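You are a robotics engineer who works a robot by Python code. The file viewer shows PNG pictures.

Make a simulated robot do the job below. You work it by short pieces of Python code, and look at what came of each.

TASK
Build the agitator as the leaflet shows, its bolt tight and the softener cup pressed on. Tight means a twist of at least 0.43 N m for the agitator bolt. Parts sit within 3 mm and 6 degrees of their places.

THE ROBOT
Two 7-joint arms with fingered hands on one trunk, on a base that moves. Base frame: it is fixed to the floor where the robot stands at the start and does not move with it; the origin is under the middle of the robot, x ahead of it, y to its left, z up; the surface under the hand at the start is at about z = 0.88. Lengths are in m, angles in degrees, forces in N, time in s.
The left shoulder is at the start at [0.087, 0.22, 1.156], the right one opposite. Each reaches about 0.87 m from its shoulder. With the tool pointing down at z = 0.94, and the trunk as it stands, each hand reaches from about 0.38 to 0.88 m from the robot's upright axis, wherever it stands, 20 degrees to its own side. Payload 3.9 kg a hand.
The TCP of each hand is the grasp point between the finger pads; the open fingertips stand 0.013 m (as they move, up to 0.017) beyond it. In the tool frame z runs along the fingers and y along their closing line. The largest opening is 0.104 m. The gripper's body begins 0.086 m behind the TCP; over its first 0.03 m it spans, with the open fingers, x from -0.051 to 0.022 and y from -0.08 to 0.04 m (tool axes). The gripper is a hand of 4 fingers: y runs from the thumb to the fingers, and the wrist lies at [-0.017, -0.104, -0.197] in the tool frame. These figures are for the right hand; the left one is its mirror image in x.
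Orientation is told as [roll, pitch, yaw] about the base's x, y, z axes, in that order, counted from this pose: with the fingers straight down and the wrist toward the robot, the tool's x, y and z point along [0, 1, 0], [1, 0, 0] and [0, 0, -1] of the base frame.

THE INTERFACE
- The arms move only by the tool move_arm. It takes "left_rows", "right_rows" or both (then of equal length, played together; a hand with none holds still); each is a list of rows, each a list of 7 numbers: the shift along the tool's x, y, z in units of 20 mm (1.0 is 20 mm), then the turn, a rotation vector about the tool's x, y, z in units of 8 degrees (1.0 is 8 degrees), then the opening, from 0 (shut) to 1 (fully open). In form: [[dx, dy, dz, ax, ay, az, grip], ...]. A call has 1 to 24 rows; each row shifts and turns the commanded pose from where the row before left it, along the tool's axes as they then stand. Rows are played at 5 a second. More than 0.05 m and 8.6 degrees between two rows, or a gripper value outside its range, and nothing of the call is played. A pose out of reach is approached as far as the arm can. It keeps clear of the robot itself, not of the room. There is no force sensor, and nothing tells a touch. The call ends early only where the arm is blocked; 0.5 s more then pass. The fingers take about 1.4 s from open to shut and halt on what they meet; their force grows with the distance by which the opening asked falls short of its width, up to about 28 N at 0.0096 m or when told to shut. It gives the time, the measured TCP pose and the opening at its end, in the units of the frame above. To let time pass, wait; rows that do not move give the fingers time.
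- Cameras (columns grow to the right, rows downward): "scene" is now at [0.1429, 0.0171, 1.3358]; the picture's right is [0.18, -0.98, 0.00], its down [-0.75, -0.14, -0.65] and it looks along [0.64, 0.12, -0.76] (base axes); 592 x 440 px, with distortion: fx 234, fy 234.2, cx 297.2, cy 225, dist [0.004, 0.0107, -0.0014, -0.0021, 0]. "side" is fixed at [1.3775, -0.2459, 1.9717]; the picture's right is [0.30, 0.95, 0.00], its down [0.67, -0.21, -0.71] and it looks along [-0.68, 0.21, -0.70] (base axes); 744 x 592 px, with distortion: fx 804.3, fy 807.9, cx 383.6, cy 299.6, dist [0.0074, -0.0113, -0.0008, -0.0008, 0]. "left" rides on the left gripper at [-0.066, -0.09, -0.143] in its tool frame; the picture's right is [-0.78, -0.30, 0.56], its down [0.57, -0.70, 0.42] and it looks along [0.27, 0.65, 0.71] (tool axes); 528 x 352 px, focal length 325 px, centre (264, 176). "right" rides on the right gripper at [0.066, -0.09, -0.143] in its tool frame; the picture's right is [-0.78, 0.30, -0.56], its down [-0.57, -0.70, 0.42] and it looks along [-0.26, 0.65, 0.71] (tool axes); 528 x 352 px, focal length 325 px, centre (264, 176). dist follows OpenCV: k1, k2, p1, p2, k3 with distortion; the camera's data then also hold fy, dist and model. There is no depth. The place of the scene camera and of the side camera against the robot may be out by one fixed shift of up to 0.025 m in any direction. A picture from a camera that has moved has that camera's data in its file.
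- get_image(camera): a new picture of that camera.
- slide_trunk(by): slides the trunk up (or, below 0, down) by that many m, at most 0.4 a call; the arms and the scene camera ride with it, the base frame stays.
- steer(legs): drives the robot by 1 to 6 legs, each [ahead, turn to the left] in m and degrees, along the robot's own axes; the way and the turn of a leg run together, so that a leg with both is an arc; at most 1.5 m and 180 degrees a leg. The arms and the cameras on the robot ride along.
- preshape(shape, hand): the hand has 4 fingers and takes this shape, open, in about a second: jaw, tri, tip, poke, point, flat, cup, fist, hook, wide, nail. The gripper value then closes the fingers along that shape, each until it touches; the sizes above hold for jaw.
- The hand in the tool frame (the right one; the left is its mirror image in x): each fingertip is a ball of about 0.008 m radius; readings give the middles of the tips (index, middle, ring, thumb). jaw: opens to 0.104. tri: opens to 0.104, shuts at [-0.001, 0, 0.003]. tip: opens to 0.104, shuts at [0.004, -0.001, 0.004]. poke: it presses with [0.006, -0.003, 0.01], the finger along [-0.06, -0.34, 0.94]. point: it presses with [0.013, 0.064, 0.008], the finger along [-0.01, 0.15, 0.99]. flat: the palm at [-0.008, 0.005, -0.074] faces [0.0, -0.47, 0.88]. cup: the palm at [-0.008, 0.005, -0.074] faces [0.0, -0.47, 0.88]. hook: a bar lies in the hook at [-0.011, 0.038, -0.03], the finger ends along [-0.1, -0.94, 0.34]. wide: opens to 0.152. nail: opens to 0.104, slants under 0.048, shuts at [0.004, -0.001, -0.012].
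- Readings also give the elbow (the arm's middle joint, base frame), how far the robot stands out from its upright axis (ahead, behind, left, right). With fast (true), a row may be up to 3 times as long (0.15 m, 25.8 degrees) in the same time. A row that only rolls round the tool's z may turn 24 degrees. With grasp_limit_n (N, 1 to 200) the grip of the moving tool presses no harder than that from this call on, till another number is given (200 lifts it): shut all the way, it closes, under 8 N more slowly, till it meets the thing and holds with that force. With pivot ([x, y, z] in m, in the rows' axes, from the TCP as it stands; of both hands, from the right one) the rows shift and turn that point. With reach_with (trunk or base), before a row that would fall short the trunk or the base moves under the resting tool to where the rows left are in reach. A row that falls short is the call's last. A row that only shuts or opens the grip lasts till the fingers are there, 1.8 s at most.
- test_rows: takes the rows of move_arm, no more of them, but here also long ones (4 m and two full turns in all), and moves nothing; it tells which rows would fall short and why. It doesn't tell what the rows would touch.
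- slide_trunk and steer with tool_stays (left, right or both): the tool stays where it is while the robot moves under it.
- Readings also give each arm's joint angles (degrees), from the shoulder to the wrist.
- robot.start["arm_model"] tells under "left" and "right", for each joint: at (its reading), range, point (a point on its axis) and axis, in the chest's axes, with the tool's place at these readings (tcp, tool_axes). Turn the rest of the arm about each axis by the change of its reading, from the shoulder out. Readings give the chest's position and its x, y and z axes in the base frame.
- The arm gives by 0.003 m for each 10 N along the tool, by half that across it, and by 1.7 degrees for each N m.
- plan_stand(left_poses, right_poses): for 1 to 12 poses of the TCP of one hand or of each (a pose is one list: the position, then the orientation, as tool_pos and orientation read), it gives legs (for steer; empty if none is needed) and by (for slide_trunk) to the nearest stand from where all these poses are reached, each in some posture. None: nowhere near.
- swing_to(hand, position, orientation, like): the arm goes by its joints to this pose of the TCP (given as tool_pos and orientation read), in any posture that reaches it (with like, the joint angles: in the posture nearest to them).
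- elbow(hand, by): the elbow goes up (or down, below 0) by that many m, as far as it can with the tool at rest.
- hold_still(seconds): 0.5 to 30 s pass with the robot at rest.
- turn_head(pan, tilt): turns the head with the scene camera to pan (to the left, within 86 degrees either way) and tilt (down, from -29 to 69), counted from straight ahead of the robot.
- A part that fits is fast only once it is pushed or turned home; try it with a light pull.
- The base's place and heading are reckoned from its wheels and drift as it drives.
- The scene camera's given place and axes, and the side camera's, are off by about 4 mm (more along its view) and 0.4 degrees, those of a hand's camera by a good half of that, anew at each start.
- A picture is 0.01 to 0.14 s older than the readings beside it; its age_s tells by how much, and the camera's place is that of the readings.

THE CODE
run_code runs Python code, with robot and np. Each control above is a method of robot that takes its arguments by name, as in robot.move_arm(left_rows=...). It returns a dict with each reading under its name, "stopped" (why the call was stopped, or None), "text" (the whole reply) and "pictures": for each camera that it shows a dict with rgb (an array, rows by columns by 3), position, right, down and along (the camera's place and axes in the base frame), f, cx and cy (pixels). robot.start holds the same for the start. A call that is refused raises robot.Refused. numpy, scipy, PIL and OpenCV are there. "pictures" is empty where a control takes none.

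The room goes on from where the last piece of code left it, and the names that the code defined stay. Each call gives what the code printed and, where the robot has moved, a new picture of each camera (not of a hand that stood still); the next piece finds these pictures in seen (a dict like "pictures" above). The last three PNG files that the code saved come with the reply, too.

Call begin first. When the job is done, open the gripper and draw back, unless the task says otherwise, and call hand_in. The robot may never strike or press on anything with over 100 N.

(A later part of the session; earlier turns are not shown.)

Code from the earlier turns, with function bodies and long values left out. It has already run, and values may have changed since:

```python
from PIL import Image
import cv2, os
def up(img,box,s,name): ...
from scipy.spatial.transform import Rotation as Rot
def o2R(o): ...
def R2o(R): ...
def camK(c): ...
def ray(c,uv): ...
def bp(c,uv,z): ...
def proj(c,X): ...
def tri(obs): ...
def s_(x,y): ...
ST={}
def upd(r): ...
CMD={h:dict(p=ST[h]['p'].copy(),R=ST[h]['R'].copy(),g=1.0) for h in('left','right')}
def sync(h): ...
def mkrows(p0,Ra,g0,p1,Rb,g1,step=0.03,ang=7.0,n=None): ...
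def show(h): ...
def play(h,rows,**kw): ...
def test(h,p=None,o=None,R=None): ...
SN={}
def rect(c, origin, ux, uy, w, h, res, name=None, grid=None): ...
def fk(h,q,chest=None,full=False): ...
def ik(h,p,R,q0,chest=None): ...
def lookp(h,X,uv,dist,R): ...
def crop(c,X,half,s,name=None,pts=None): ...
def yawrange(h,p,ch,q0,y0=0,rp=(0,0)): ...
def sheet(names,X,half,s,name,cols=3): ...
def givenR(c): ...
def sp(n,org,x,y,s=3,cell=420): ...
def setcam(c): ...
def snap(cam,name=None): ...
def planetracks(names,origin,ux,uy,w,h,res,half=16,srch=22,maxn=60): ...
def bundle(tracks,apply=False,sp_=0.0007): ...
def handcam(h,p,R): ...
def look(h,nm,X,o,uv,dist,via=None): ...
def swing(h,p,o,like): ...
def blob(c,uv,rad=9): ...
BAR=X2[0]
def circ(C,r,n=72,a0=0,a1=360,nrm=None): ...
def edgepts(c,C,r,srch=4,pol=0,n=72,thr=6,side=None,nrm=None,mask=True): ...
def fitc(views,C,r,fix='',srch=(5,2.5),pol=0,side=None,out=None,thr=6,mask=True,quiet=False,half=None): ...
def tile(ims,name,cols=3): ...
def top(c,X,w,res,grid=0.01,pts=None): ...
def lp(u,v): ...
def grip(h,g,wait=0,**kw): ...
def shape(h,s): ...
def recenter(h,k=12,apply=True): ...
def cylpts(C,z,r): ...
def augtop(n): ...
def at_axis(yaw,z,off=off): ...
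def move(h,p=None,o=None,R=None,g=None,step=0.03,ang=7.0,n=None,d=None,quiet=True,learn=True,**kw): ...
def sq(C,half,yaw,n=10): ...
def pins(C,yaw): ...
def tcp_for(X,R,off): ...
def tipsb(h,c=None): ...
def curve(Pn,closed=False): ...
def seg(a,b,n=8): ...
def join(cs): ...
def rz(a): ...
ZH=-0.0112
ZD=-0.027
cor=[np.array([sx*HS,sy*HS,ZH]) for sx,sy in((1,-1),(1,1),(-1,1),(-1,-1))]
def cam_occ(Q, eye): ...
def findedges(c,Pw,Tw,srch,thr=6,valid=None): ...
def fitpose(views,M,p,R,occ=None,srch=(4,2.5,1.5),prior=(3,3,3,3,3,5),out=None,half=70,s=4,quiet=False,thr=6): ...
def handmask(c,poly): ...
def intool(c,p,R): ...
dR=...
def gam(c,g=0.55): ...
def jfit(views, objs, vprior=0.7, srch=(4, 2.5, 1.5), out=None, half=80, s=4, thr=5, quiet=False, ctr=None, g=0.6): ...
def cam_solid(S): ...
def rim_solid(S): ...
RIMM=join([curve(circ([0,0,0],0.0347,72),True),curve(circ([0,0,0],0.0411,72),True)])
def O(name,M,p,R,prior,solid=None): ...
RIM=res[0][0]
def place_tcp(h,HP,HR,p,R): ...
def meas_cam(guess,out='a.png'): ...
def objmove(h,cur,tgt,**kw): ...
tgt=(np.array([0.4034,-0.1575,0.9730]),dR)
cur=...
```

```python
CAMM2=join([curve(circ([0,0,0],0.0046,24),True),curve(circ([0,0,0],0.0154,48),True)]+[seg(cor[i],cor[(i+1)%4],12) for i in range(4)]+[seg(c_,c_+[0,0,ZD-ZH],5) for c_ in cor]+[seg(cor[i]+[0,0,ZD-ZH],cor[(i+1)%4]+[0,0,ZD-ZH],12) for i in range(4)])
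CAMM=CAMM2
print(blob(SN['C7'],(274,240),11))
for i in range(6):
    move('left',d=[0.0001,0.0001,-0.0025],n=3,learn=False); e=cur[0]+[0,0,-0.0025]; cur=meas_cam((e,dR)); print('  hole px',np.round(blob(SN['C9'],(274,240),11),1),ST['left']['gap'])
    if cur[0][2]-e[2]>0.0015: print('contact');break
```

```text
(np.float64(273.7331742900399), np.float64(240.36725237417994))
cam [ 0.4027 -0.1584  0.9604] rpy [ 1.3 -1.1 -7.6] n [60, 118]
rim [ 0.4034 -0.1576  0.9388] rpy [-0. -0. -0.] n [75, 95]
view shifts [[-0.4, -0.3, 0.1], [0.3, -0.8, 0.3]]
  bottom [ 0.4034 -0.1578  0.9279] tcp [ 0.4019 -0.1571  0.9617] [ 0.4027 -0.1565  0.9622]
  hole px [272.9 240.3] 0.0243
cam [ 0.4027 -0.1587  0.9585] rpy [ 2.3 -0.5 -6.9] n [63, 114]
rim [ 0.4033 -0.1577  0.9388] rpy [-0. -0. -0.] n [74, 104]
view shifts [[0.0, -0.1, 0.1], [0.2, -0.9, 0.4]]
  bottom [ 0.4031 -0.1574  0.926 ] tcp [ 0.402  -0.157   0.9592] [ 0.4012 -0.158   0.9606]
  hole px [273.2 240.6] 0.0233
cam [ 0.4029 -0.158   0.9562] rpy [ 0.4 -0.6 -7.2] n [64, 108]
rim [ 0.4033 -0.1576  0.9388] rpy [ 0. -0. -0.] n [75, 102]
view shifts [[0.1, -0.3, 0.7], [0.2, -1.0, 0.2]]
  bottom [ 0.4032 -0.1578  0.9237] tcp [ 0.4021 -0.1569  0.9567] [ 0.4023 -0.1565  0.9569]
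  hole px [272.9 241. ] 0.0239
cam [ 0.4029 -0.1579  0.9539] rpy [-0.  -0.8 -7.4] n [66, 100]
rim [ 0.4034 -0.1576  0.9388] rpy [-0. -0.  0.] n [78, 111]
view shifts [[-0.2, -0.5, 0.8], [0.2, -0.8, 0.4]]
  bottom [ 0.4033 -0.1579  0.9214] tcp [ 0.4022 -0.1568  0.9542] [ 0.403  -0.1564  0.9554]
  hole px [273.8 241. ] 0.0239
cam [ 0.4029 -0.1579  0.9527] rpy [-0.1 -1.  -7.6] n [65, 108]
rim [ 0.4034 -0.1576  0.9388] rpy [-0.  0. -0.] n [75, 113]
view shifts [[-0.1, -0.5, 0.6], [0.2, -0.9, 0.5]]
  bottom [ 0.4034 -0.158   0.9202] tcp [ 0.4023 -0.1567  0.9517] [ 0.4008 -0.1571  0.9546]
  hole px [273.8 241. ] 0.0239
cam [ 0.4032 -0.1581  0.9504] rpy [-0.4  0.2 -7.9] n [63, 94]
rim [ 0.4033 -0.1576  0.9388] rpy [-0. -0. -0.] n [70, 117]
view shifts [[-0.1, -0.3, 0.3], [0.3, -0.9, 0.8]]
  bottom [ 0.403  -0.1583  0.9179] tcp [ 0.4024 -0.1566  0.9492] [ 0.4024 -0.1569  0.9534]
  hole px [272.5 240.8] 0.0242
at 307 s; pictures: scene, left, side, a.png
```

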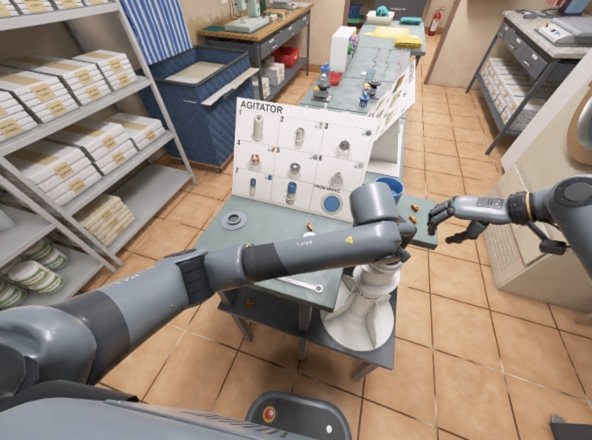

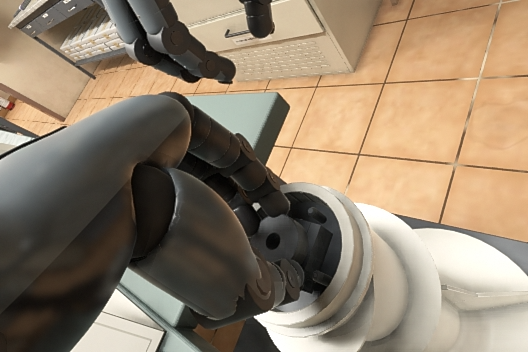

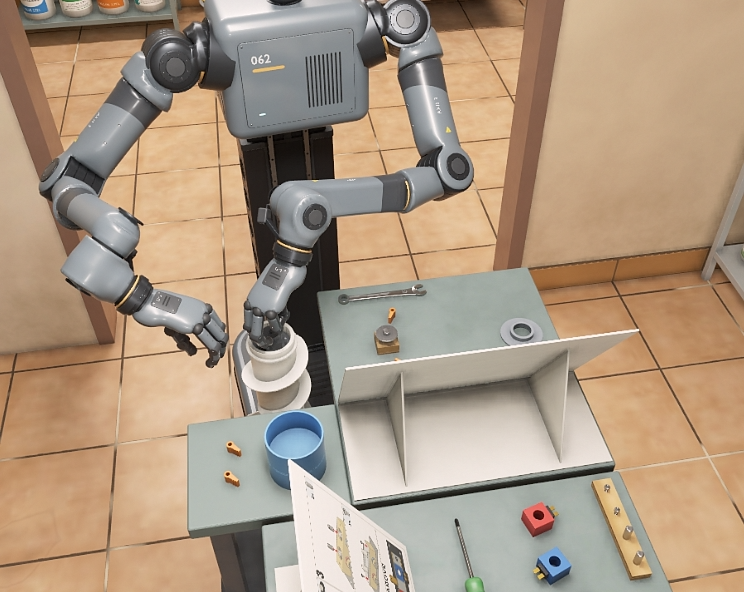

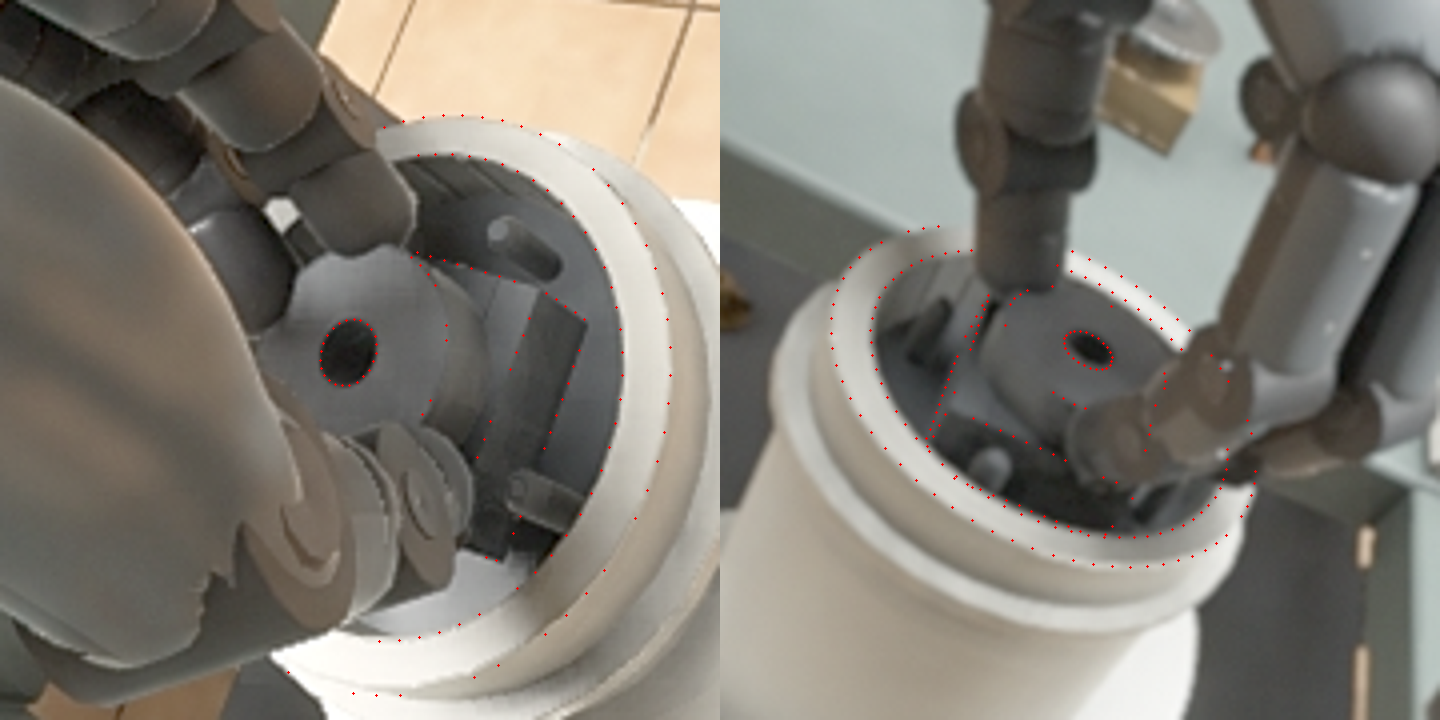

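```python
move('left',d=[0,0,-0.002],n=3,learn=False); cur=meas_cam(cur,out=None)
move('left',d=[0,0,0.0035],n=2,learn=False)
move('left',g=0.45,n=3,learn=False); move('left',d=[0,0,0.04],step=0.01)
move('right',d=[0,-0.06,0.03])
look('left','D1',[BAR[0],BAR[1],0.94],[0,0,-20],(410,230),0.21)
look('left','D2',[BAR[0],BAR[1],0.94],[0,0,-95],(410,230),0.21)
snap('right','D3')
res=jfit(['D1','D2','D3'],[O('cam',CAMM,[0.4034,-0.1573,0.95],dR,[1.5,1.5,2.5,1,1,2],cam_solid),O('rim',RIMM,RIM,np.eye(3),[.5,.5,.1,.1,.1,.1],rim_solid)],out='a.png',ctr=RIM,half=85)
```

```text
cam [ 0.403  -0.158   0.9502] rpy [-0.4  0.5 -7.6] n [63, 96]
rim [ 0.4034 -0.1576  0.9388] rpy [-0. -0.  0.] n [71, 115]
view shifts [[0.1, -0.4, 1.2], [0.1, -0.9, 0.3]]
  bottom [ 0.4027 -0.1582  0.9177] tcp [ 0.4024 -0.1566  0.9472] [ 0.4016 -0.1564  0.9501]
D1 tcp [ 0.4346 -0.1042  0.9916] cam [ 0.3312 -0.1334  1.1357] every row is in reach
left fingertips at
D2 tcp [ 0.4628 -0.1736  0.9916] cam [ 0.4078 -0.0813  1.1357] every row is in reach
left fingertips at
cam [ 0.4035 -0.1577  0.9505] rpy [ 0.4 -0.4 -7.1] n [151, 131, 138]
rim [ 0.4034 -0.1578  0.9388] rpy [0. 0. 0.] n [139, 139, 140]
view shifts [[0.1, 0.0, 0.7], [0.8, 0.1, 0.3], [-0.9, -0.2, -0.4]]
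at 318 s; pictures: scene, right, left, side
```

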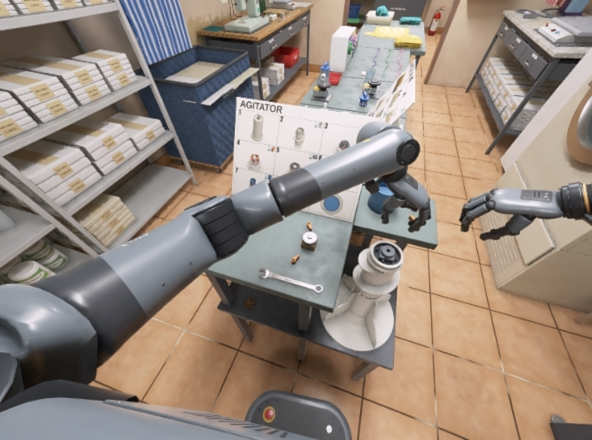

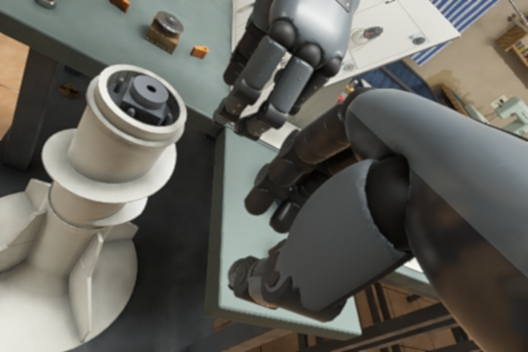

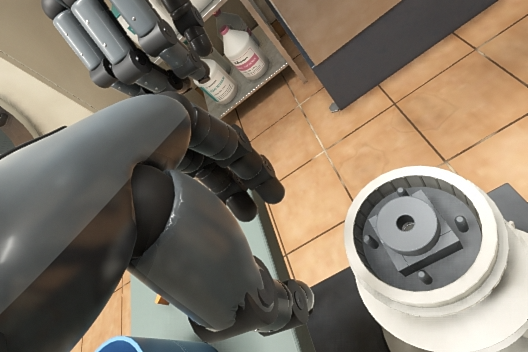

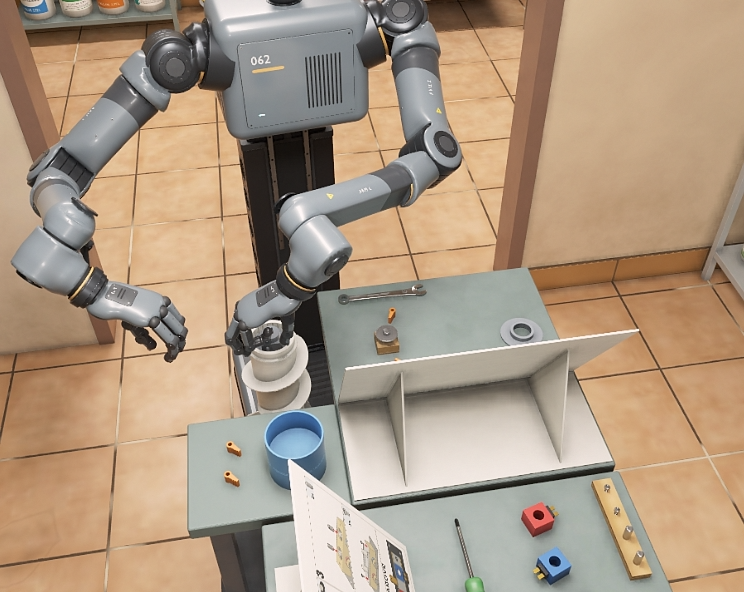

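```python
CAMS=(np.array([0.4035,-0.1576,0.9505]),rz(-7.3))
DRIMG=SN['D2']
move('left',[0.40,0.0,1.02],o=[0,0,-50])
shape('left','tip');grip('left',0.42)
D1=np.array([0.372,0.075,0.897])
look('left','E1',D1,[0,0,-80],(410,230),0.19)
look('left','E2',D1,[0,0,-10],(410,230),0.19)
look('left','E3',D1,[0,-20,-30],(390,200),0.19)
h=[bp(SN[n],proj(SN[n],[0.3655,0.079,0.897]),0.897) for n in('E1','E2')]
x=fitc(['E1','E2','E3'],[0.3655,0.079,0.897],0.003,pol=1,srch=(4,2))
x2=fitc(['E1','E2','E3'],x[:3],0.0062,pol=-1,srch=(2,1.5),fix='xyz')
tile([top(n,x[:3]+[0.006,-0.004,0],0.04,0.00008,grid=0.005) for n in('E1','E2','E3')],'a.png')
```

```text
E1 tcp [0.435  0.0675 0.93  ] cam [0.3579 0.1424 1.0741] every row is in reach
left fingertips at
E2 tcp [0.4006 0.1316 0.93  ] cam [0.3039 0.0848 1.0741] every row is in reach
left fingertips at
E3 tcp [0.3965 0.1319 0.9215] cam [0.2515 0.1431 1.0271] every row is in reach
left fingertips at
circle [0.3658 0.0788 0.8969 0.0032] n 216 med 0.18
circle [0.3658 0.0788 0.8969 0.0059] n 174 med 0.25
at 330 s; pictures: scene, left, side, a.png
```

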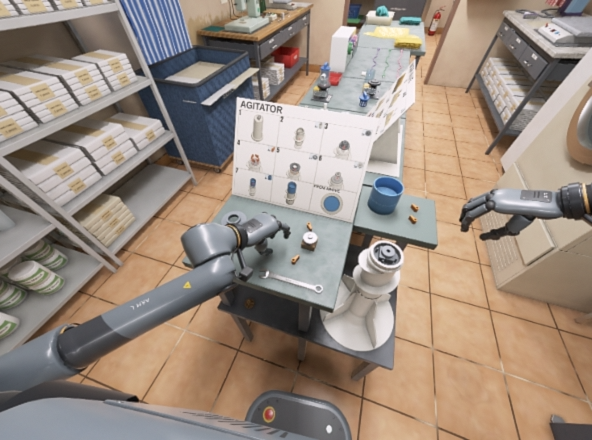

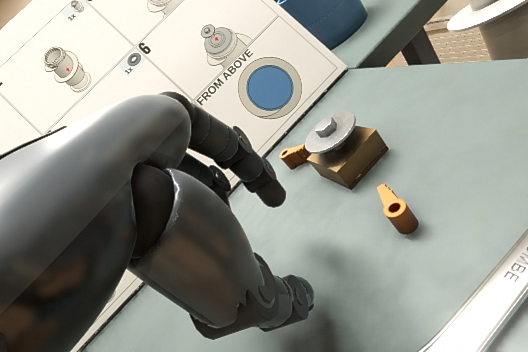

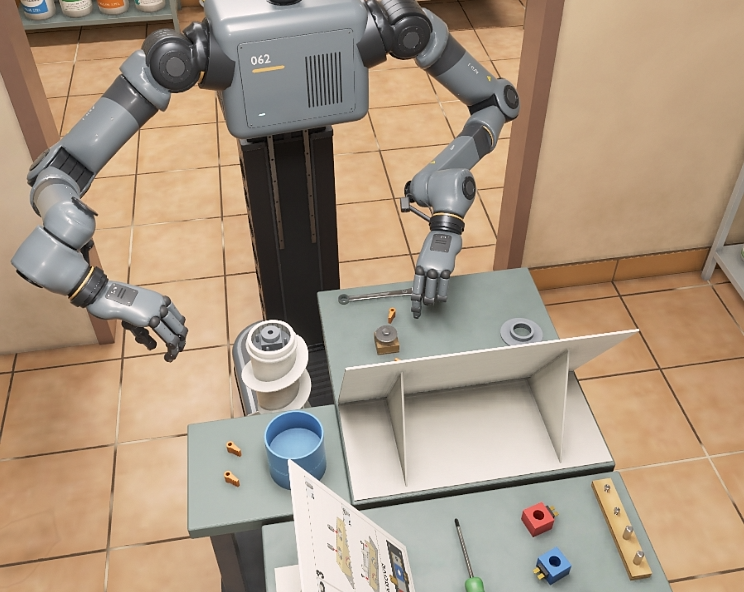

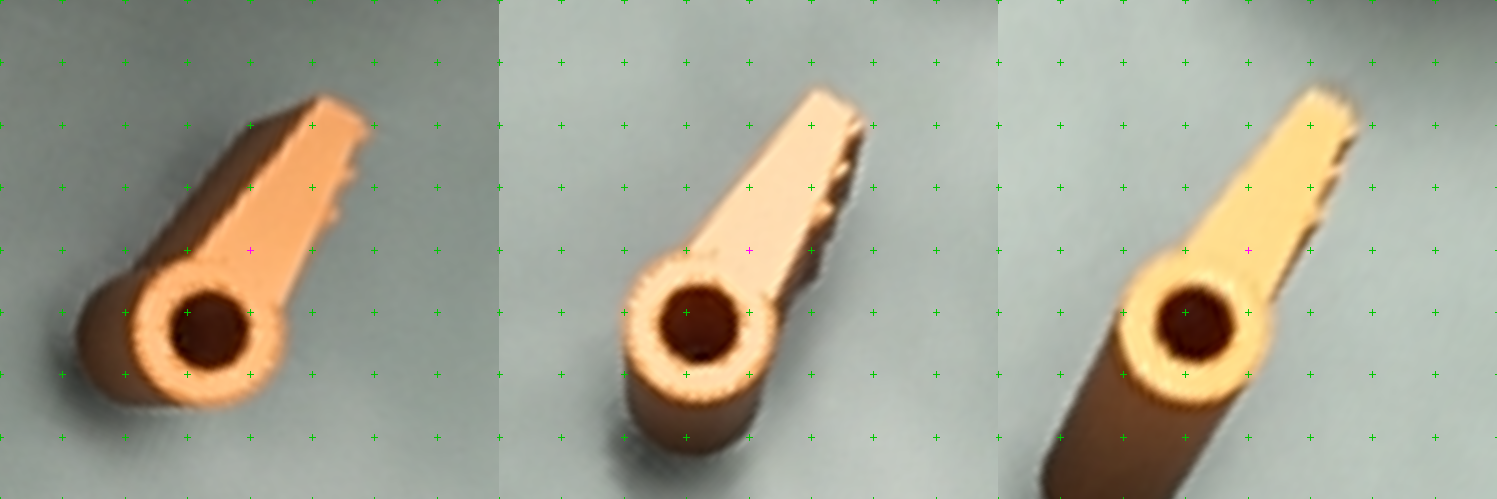

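```python
DH=0.014
def DOGM(eye):
    cs=[curve(circ([0,0,0],0.0031,20),True)]
    for z in(0,-DH):
        cs+=[curve(circ([0,0,z],0.0061,24,50,320)),seg([0.0047,0.004,z],[0.0206,0.002,z],12),seg([0.0047,-0.004,z],[0.0115,-0.0032,z],5),seg([0.0206,-0.002,z],[0.0206,0.002,z],4)]
    a=np.arctan2(eye[1],eye[0])
    for s in(-1,1):
        b=a+s*np.pi/2
        if np.cos(b)<0.7: q=0.0061*np.array([np.cos(b),np.sin(b),0]); cs.append(seg(q,q+[0,0,-DH],8))
        q=np.array([0.0206,0.002 if s>0 else -0.0024,0]); cs.append(seg(q,q+[0,0,-DH],8))
    return join(cs)
def dog_solid(S):
    x,y,z=S[...,0],S[...,1],S[...,2]
    return (z<-0.0002)&(z>-DH+0.0002)&((np.hypot(x,y)<0.0058)|((x>0)&(x<0.0203)&(np.abs(y)<0.0043-x*0.126)))
res=jfit(['E1','E2','E3'],[O('dog',DOGM,x[:3],rz(-31.2),[1,1,1,.1,.1,3],dog_solid)],vprior=0.5,srch=(2.5,1.5),out='a.png',half=40,s=6,g=1.0)
DG1=res[0]
# pinch geometry in the tool frame
PIN={'left':dict(c=np.array([-0.00425,-0.0005,0.0034]),a=-11.3),'right':dict(c=np.array([0.00425,-0.0005,0.0034]),a=11.3)}
def yawof(R): return np.degrees(np.arctan2(R[1,0],R[0,0]))
def dog_grasp(h,dog,flip=False,depth=0.002,dz=0):
    yaw=yawof(dog[1])+(180 if flip else 0)-PIN[h]['a']; yaw=(yaw+180)%360-180
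    R=o2R([0,0,yaw])@Rot.from_euler('x',2.0,degrees=True).as_matrix().T
    mid=dog[0]+dog[1]@np.array([0.00725,0,0])+[0,0,-depth+dz]
    return mid-R@PIN[h]['c'],R
p,R=dog_grasp('left',DG1);print(p,R2o(R)); print(p+np.array([[-0.0085,0.021,0.004],[0,-0.0215,0.0028]])@R.T)
```

```text
dog [0.3657 0.0787 0.8972] rpy [  0.    0.  -31.1] n [111, 112, 98]
view shifts [[0.2, 0.4, -0.2], [-0.1, -0.0, -0.0], [-0.1, -0.4, 0.1]]
[0.3737 0.0788 0.8987] [ -0.      -2.     -19.8127]
[[0.3907 0.0637 0.8954]
 [0.3535 0.0861 0.8951]]
at 330 s; pictures: a.png
```

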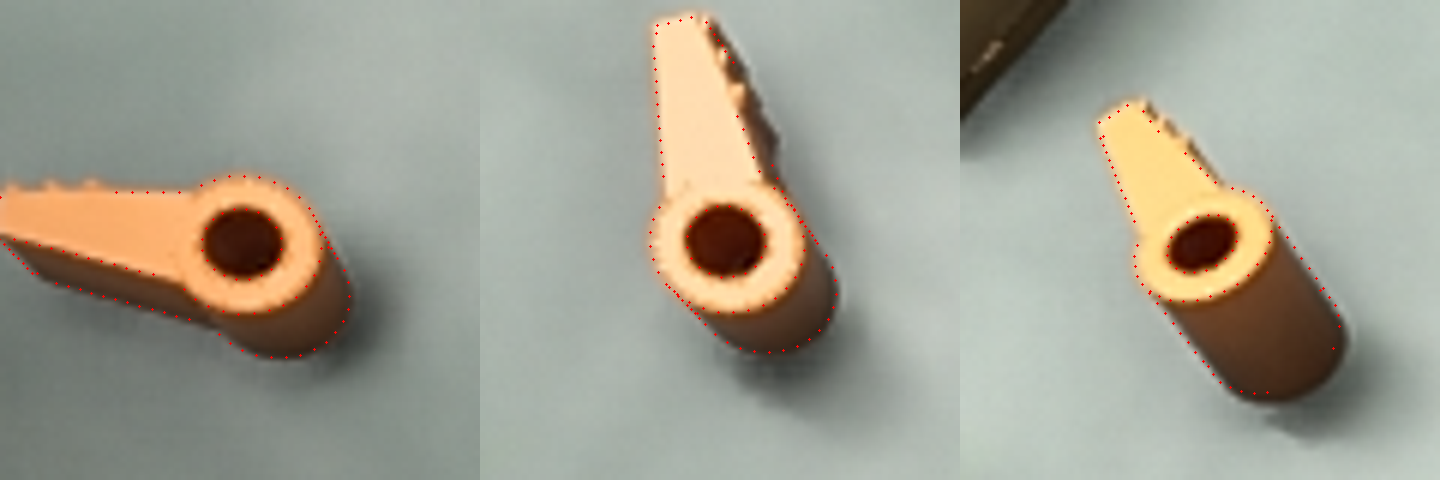

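```python
bw=fitc(['RD1','RD2','RD3','E3','LC3'],[0.434,0.048,0.916],0.02,pol=-1,srch=(6,3,2),out='b.png')
grip('left',0.34)
move('left',p+[0,0,0.11],R=R)
T=CMD['left']['p']+[0,0,0.02]
move('right',[0.36,-0.25,1.06],o=[0,-15,50])
look('right','F1',T,[0,-25,50],(170,100),0.27)
c=gam(SN['F1']);tp=tipsb('left');print(ST['left']['tips'],ST['left']['gap'])
u=CMD['left']['R']@np.array([-0.196,0.98,0]);u[2]=0;u/=np.linalg.norm(u)
ctr=CMD['left']['p']+CMD['left']['R']@PIN['left']['c']
im=rect(c,ctr+[0,0,0.03],u,[0,0,-1],0.14,0.12,0.00014).copy()
for i in range(-6,7):
    for j in range(-2,9): cv2.drawMarker(im,(int(500+i*0.01/0.00014),int(428.5+(0.03-j*0.01)/0.00014)),(255,0,255) if i==0 or j==0 else (0,220,0),cv2.MARKER_CROSS,6,1)
Image.fromarray(im).save('a.png')
```

```text
circle [0.4349 0.0455 0.9159 0.0201] n 302 med 0.22
F1 tcp [ 0.372  -0.0623  1.0377] cam [ 0.2317 -0.1289  1.1275] every row is in reach
right fingertips a
[[-0.0094  0.0254  0.0037]
 [ 0.011  -0.0042 -0.0466]
 [ 0.0298 -0.0074 -0.0545]
 [-0.0001 -0.0258  0.003 ]] 0.0376
at 336 s; pictures: scene, right, left, side, b.png, a.png
```

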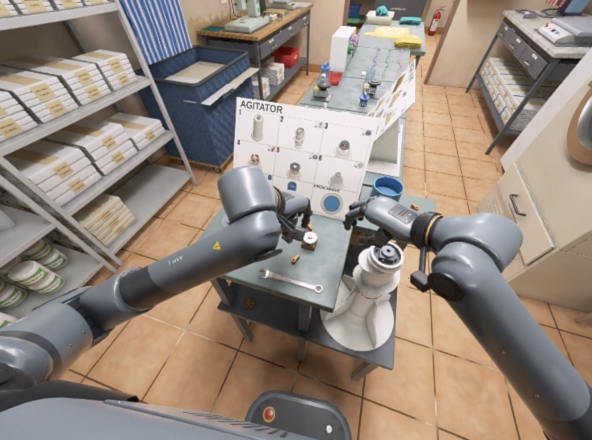

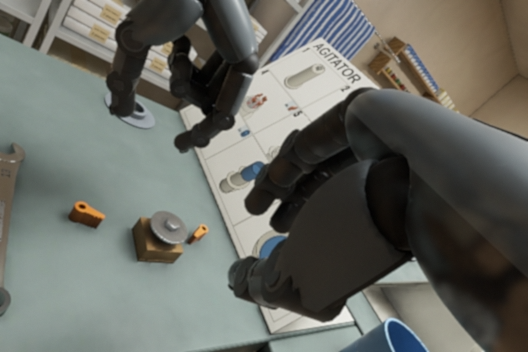

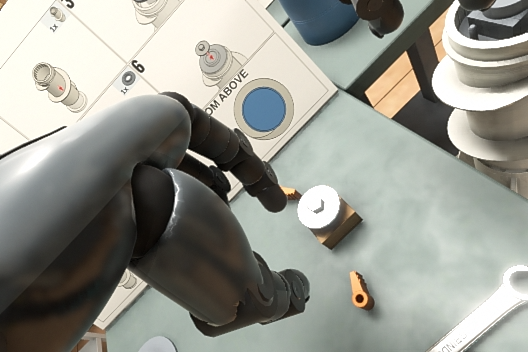

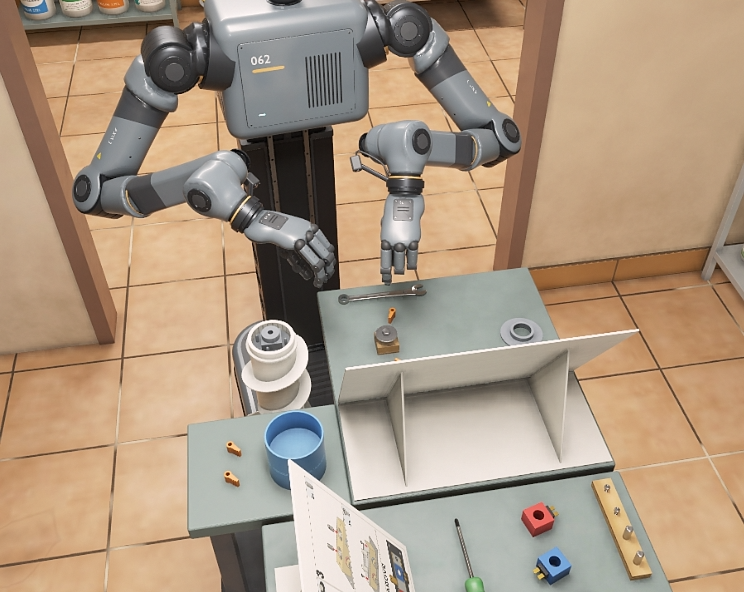

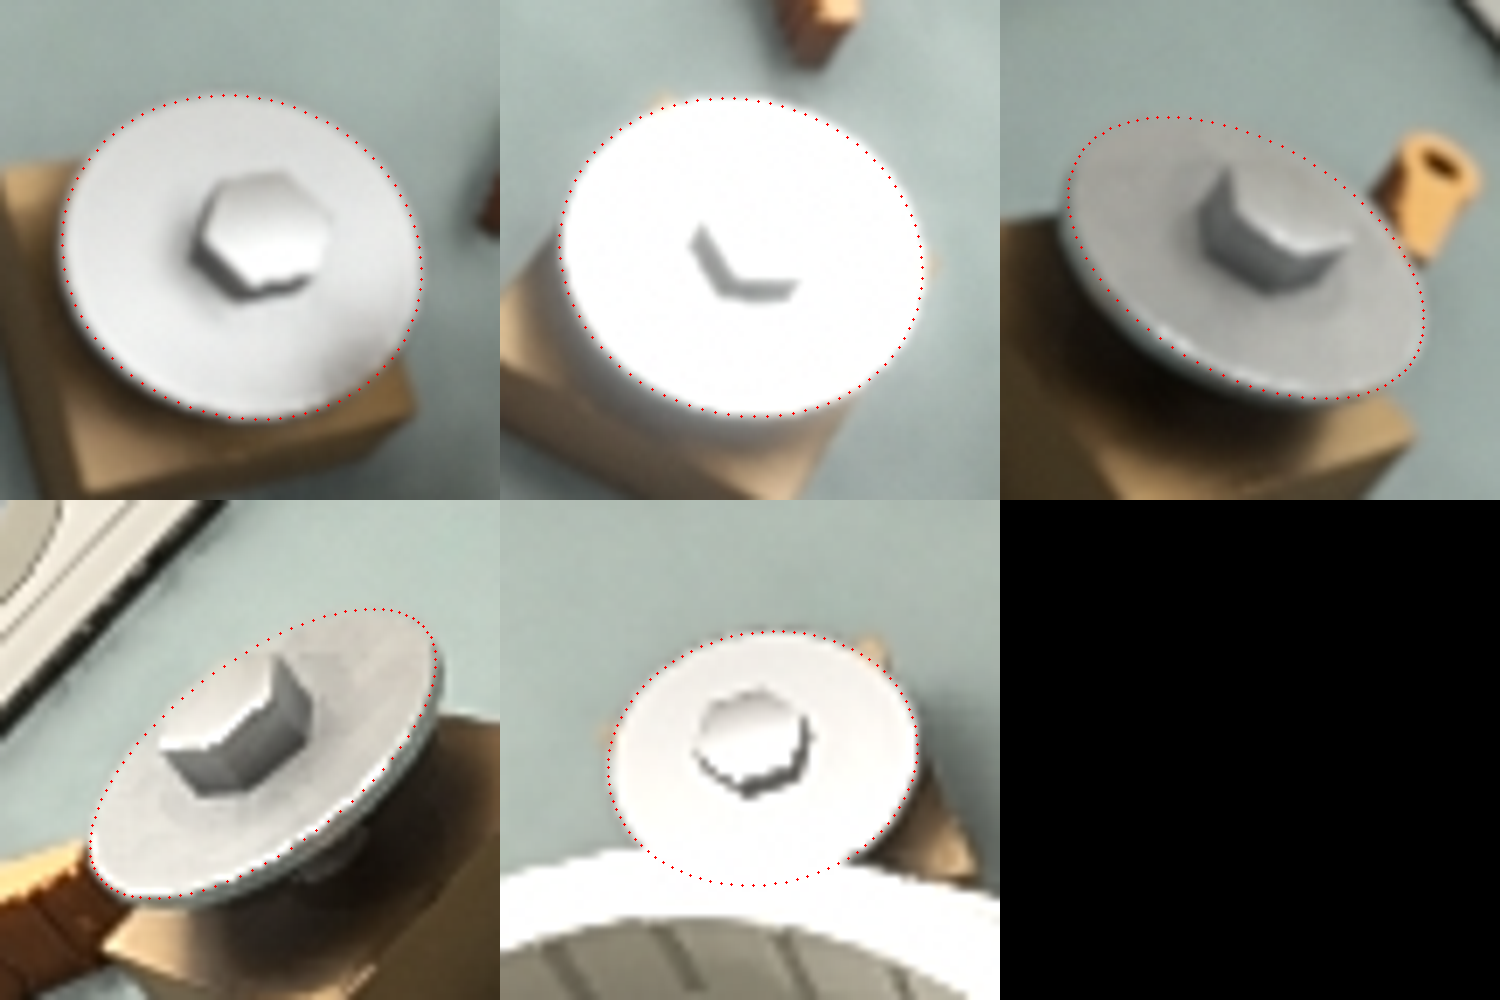

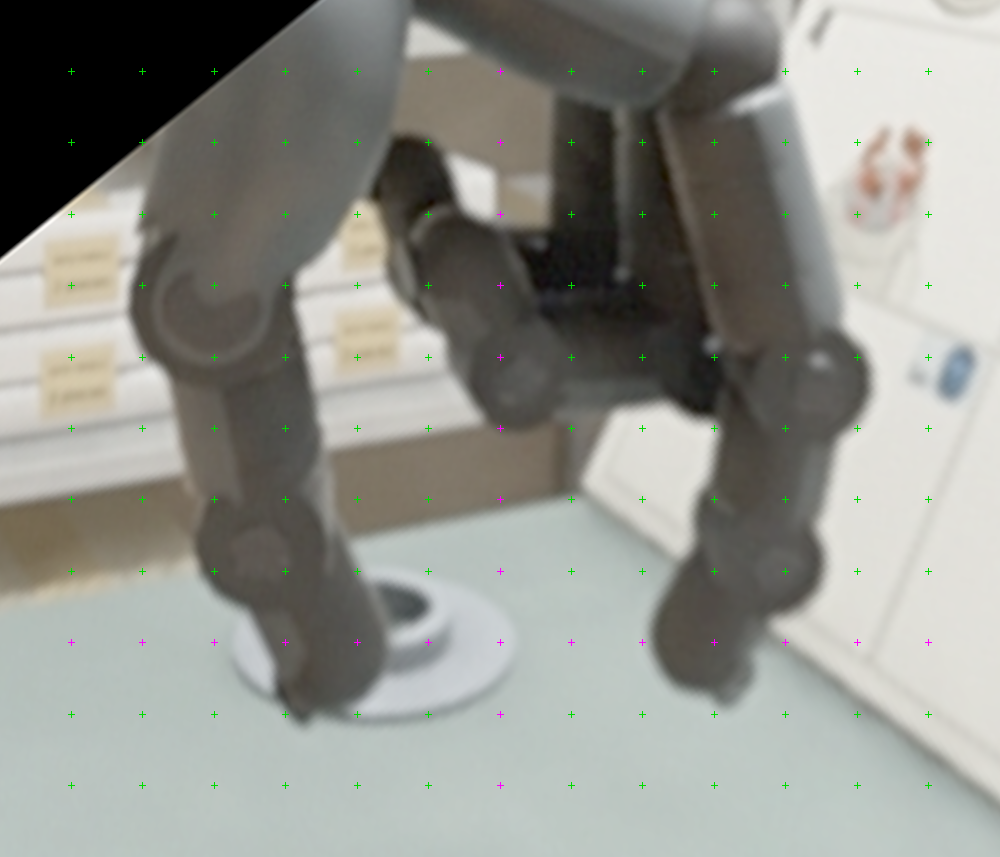

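```python
for h in PIN: PIN[h]['c'][1]=0.0008
move('right',[0.36,-0.12,1.05],o=[0,-15,55])
p,R=dog_grasp('left',DG1)
grip('left',0.30)
move('left',p+[0,0,0.03],R=R,step=0.02)
move('left',p+[0,0,0.010],R=R,step=0.007,quiet=False);robot.hold_still(seconds=0.5)
MK_TIP=[[0,145],[160,85],[200,95],[255,140],[293,205],[288,220],[268,220],[245,195],[240,215],[258,254],[272,266],[292,262],[310,272],[306,305],[200,332],[200,352],[0,352]]
c=handmask(snap('left','F2'),MK_TIP);snap('right','F3')
res=jfit(['F2','F3'],[O('dog',DOGM,DG1[0],DG1[1],[.1,.1,.1,.1,.1,1],dog_solid)],vprior=1.0,srch=(3,1.5),out='a.png',half=60,s=6,g=0.7)
print(ST['left']['tips'],ST['left']['gap'])
```

```text
left p [0.3717 0.08   0.9084] o [  0.2  -1.8 -19.9] gap 0.0291 q [12.1, 40.6, -45.9, 128.3, 11.1, -72.7, 43.2] elb [0.0512, 0.3927, 1.0289] t 340.2
   err mm [-0.7  0.7 -0.2] deg [ 0.3  0.1 -0.1]
dog [0.3656 0.0787 0.8972] rpy [  0.    0.  -31.9] n [83, 108]
view shifts [[-0.2, -0.8, -0.9], [1.1, -0.2, 0.5]]
[[-0.0089  0.0225  0.004 ]
 [ 0.011  -0.0042 -0.0466]
 [ 0.0298 -0.0074 -0.0545]
 [ 0.0006 -0.0239  0.0034]] 0.0291
at 341 s; pictures: scene, right, left, side, a.png
```

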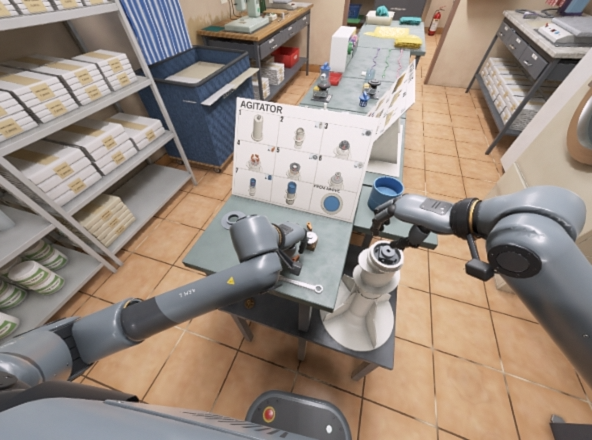

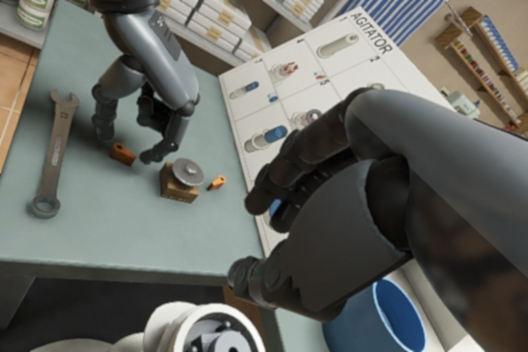

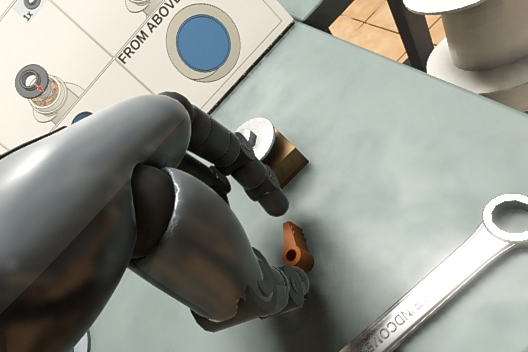

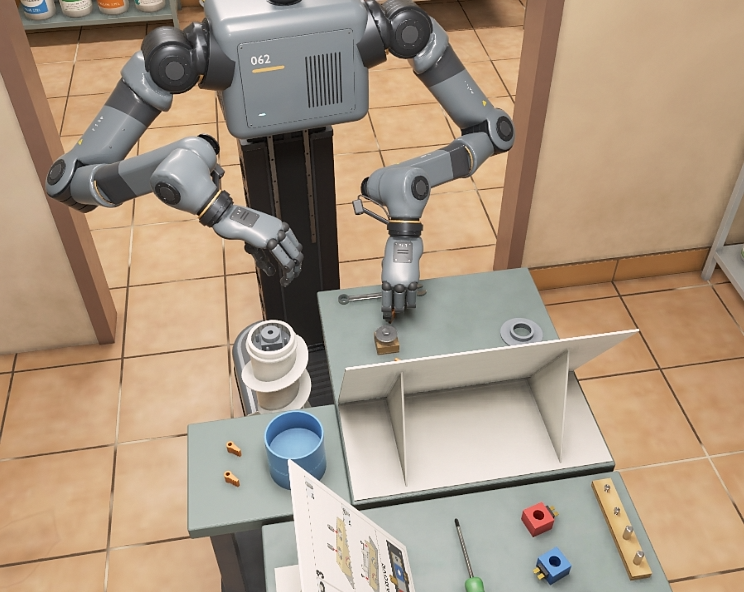

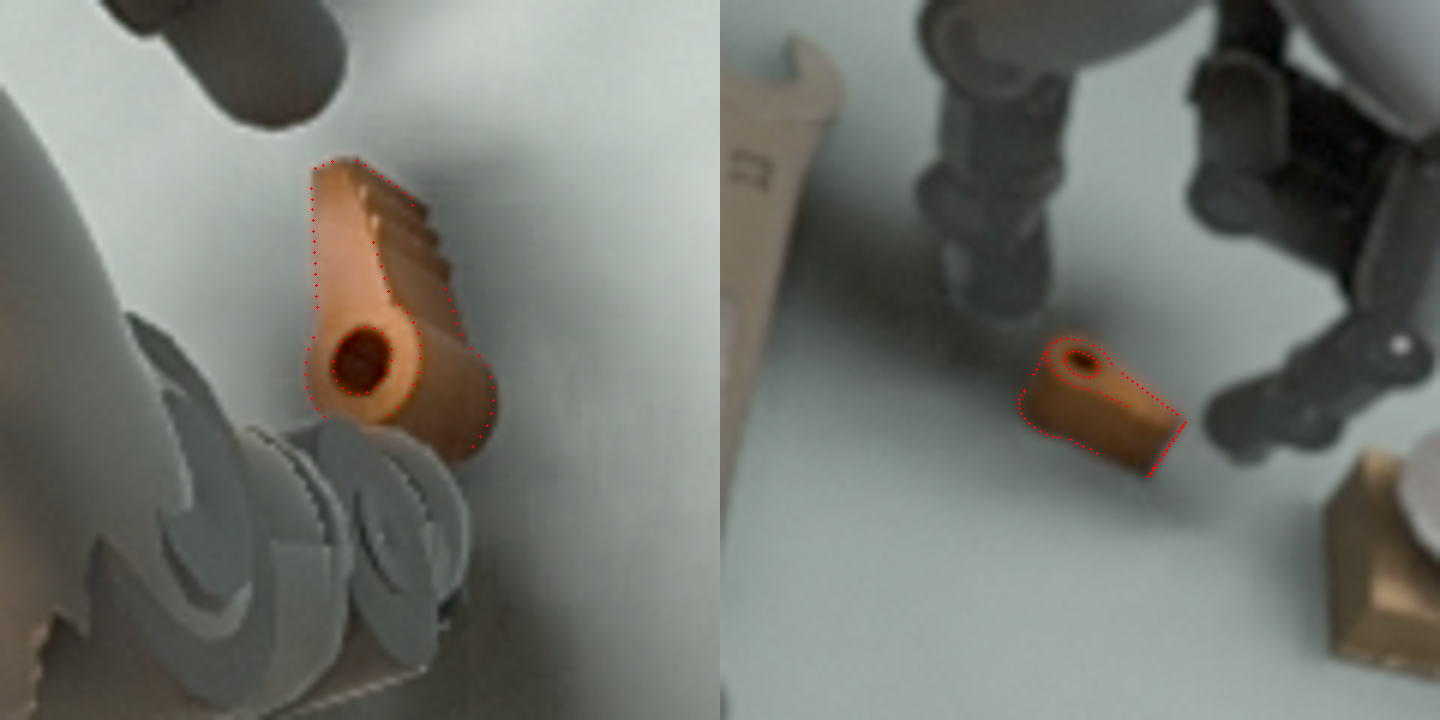

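```python
def unc(c,ctr,half,s,x,y):
    uv=proj(c,ctr);return (int(round(uv[0]-half))+(x+.5)/s-.5,int(round(uv[1]-half))+(y+.5)/s-.5)
cl,cr=jfit.cams;ctr=res[0][0]
Xi,e=tri([(cl,unc(cl,ctr,60,6,277,59)),(cr,unc(cr,ctr,60,6,523,421))]);ep=SN['F2']['ep']+jfit.shift[0];Rt=SN['F2']['mR']
print('index',Rt.T@(Xi-ep),e,'in dog frame',DG1[1].T@(Xi-DG1[0]))
pq,v=ray(cr,unc(cr,ctr,60,6,283,275));n=DG1[1][:,1];Xt=pq+v*((DG1[0]-pq)@n)/(v@n);print('thumb (on the dog axis plane)',Rt.T@(Xt-ep),DG1[1].T@(Xt-DG1[0]))
```

```text
index [-0.0086  0.0224  0.002 ] [array([-1. , -0.5]), array([-0.5,  0.3])] in dog frame [ 0.0288 -0.0007  0.0087]
thumb (on the dog axis plane) [ 0.0013 -0.024   0.0006] [-0.0187 -0.      0.0086]
at 341 s; pictures: none, as the robot has not moved
```

```python
for h in PIN: PIN[h]['c'][1]=-0.0003;PIN[h]['c'][2]=0.0016
grip('left',0.335)
move('left',d=DG1[1]@[0.0010,0.0007,0],n=1,learn=False)
move('left',d=[0,0,-0.0105],n=4,learn=False);robot.hold_still(seconds=0.5)
c=handmask(snap('left','F4'),MK_TIP)
grip('left',0.15,2,grasp_limit_n=4);print(ST['left']['tips'],ST['left']['gap'])
c=handmask(snap('left','F5'),MK_TIP)
move('left',d=[0,0,0.024],step=0.006);print(ST['left']['gap']);robot.hold_still(seconds=0.5)
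c=handmask(snap('left','F6'),MK_TIP);snap('right','F7')
tile([crop(gam(SN[n],0.7),(280,240),50,5) for n in('F4','F5','F6')],'b.png')
res=jfit(['F6','F7'],[O('dog',DOGM,DG1[0]+[0,0,0.024],DG1[1],[2,2,2,6,6,6],dog_solid)],vprior=0.7,srch=(4,2.5,1.5),out='a.png',half=50,s=7,g=0.7)
```

```text
[[-0.0078  0.0179  0.005 ]
 [ 0.0115 -0.0036 -0.0518]
 [ 0.0306 -0.0072 -0.0602]
 [ 0.0009 -0.0196  0.0027]] 0.0182
0.0188
dog [0.3643 0.0804 0.9217] rpy [ -3.6   0.6 -32.7] n [76, 106]
view shifts [[-0.5, -0.2, -0.7], [0.7, -0.1, 0.7]]
at 347 s; pictures: scene, left, side, b.png, a.png
```

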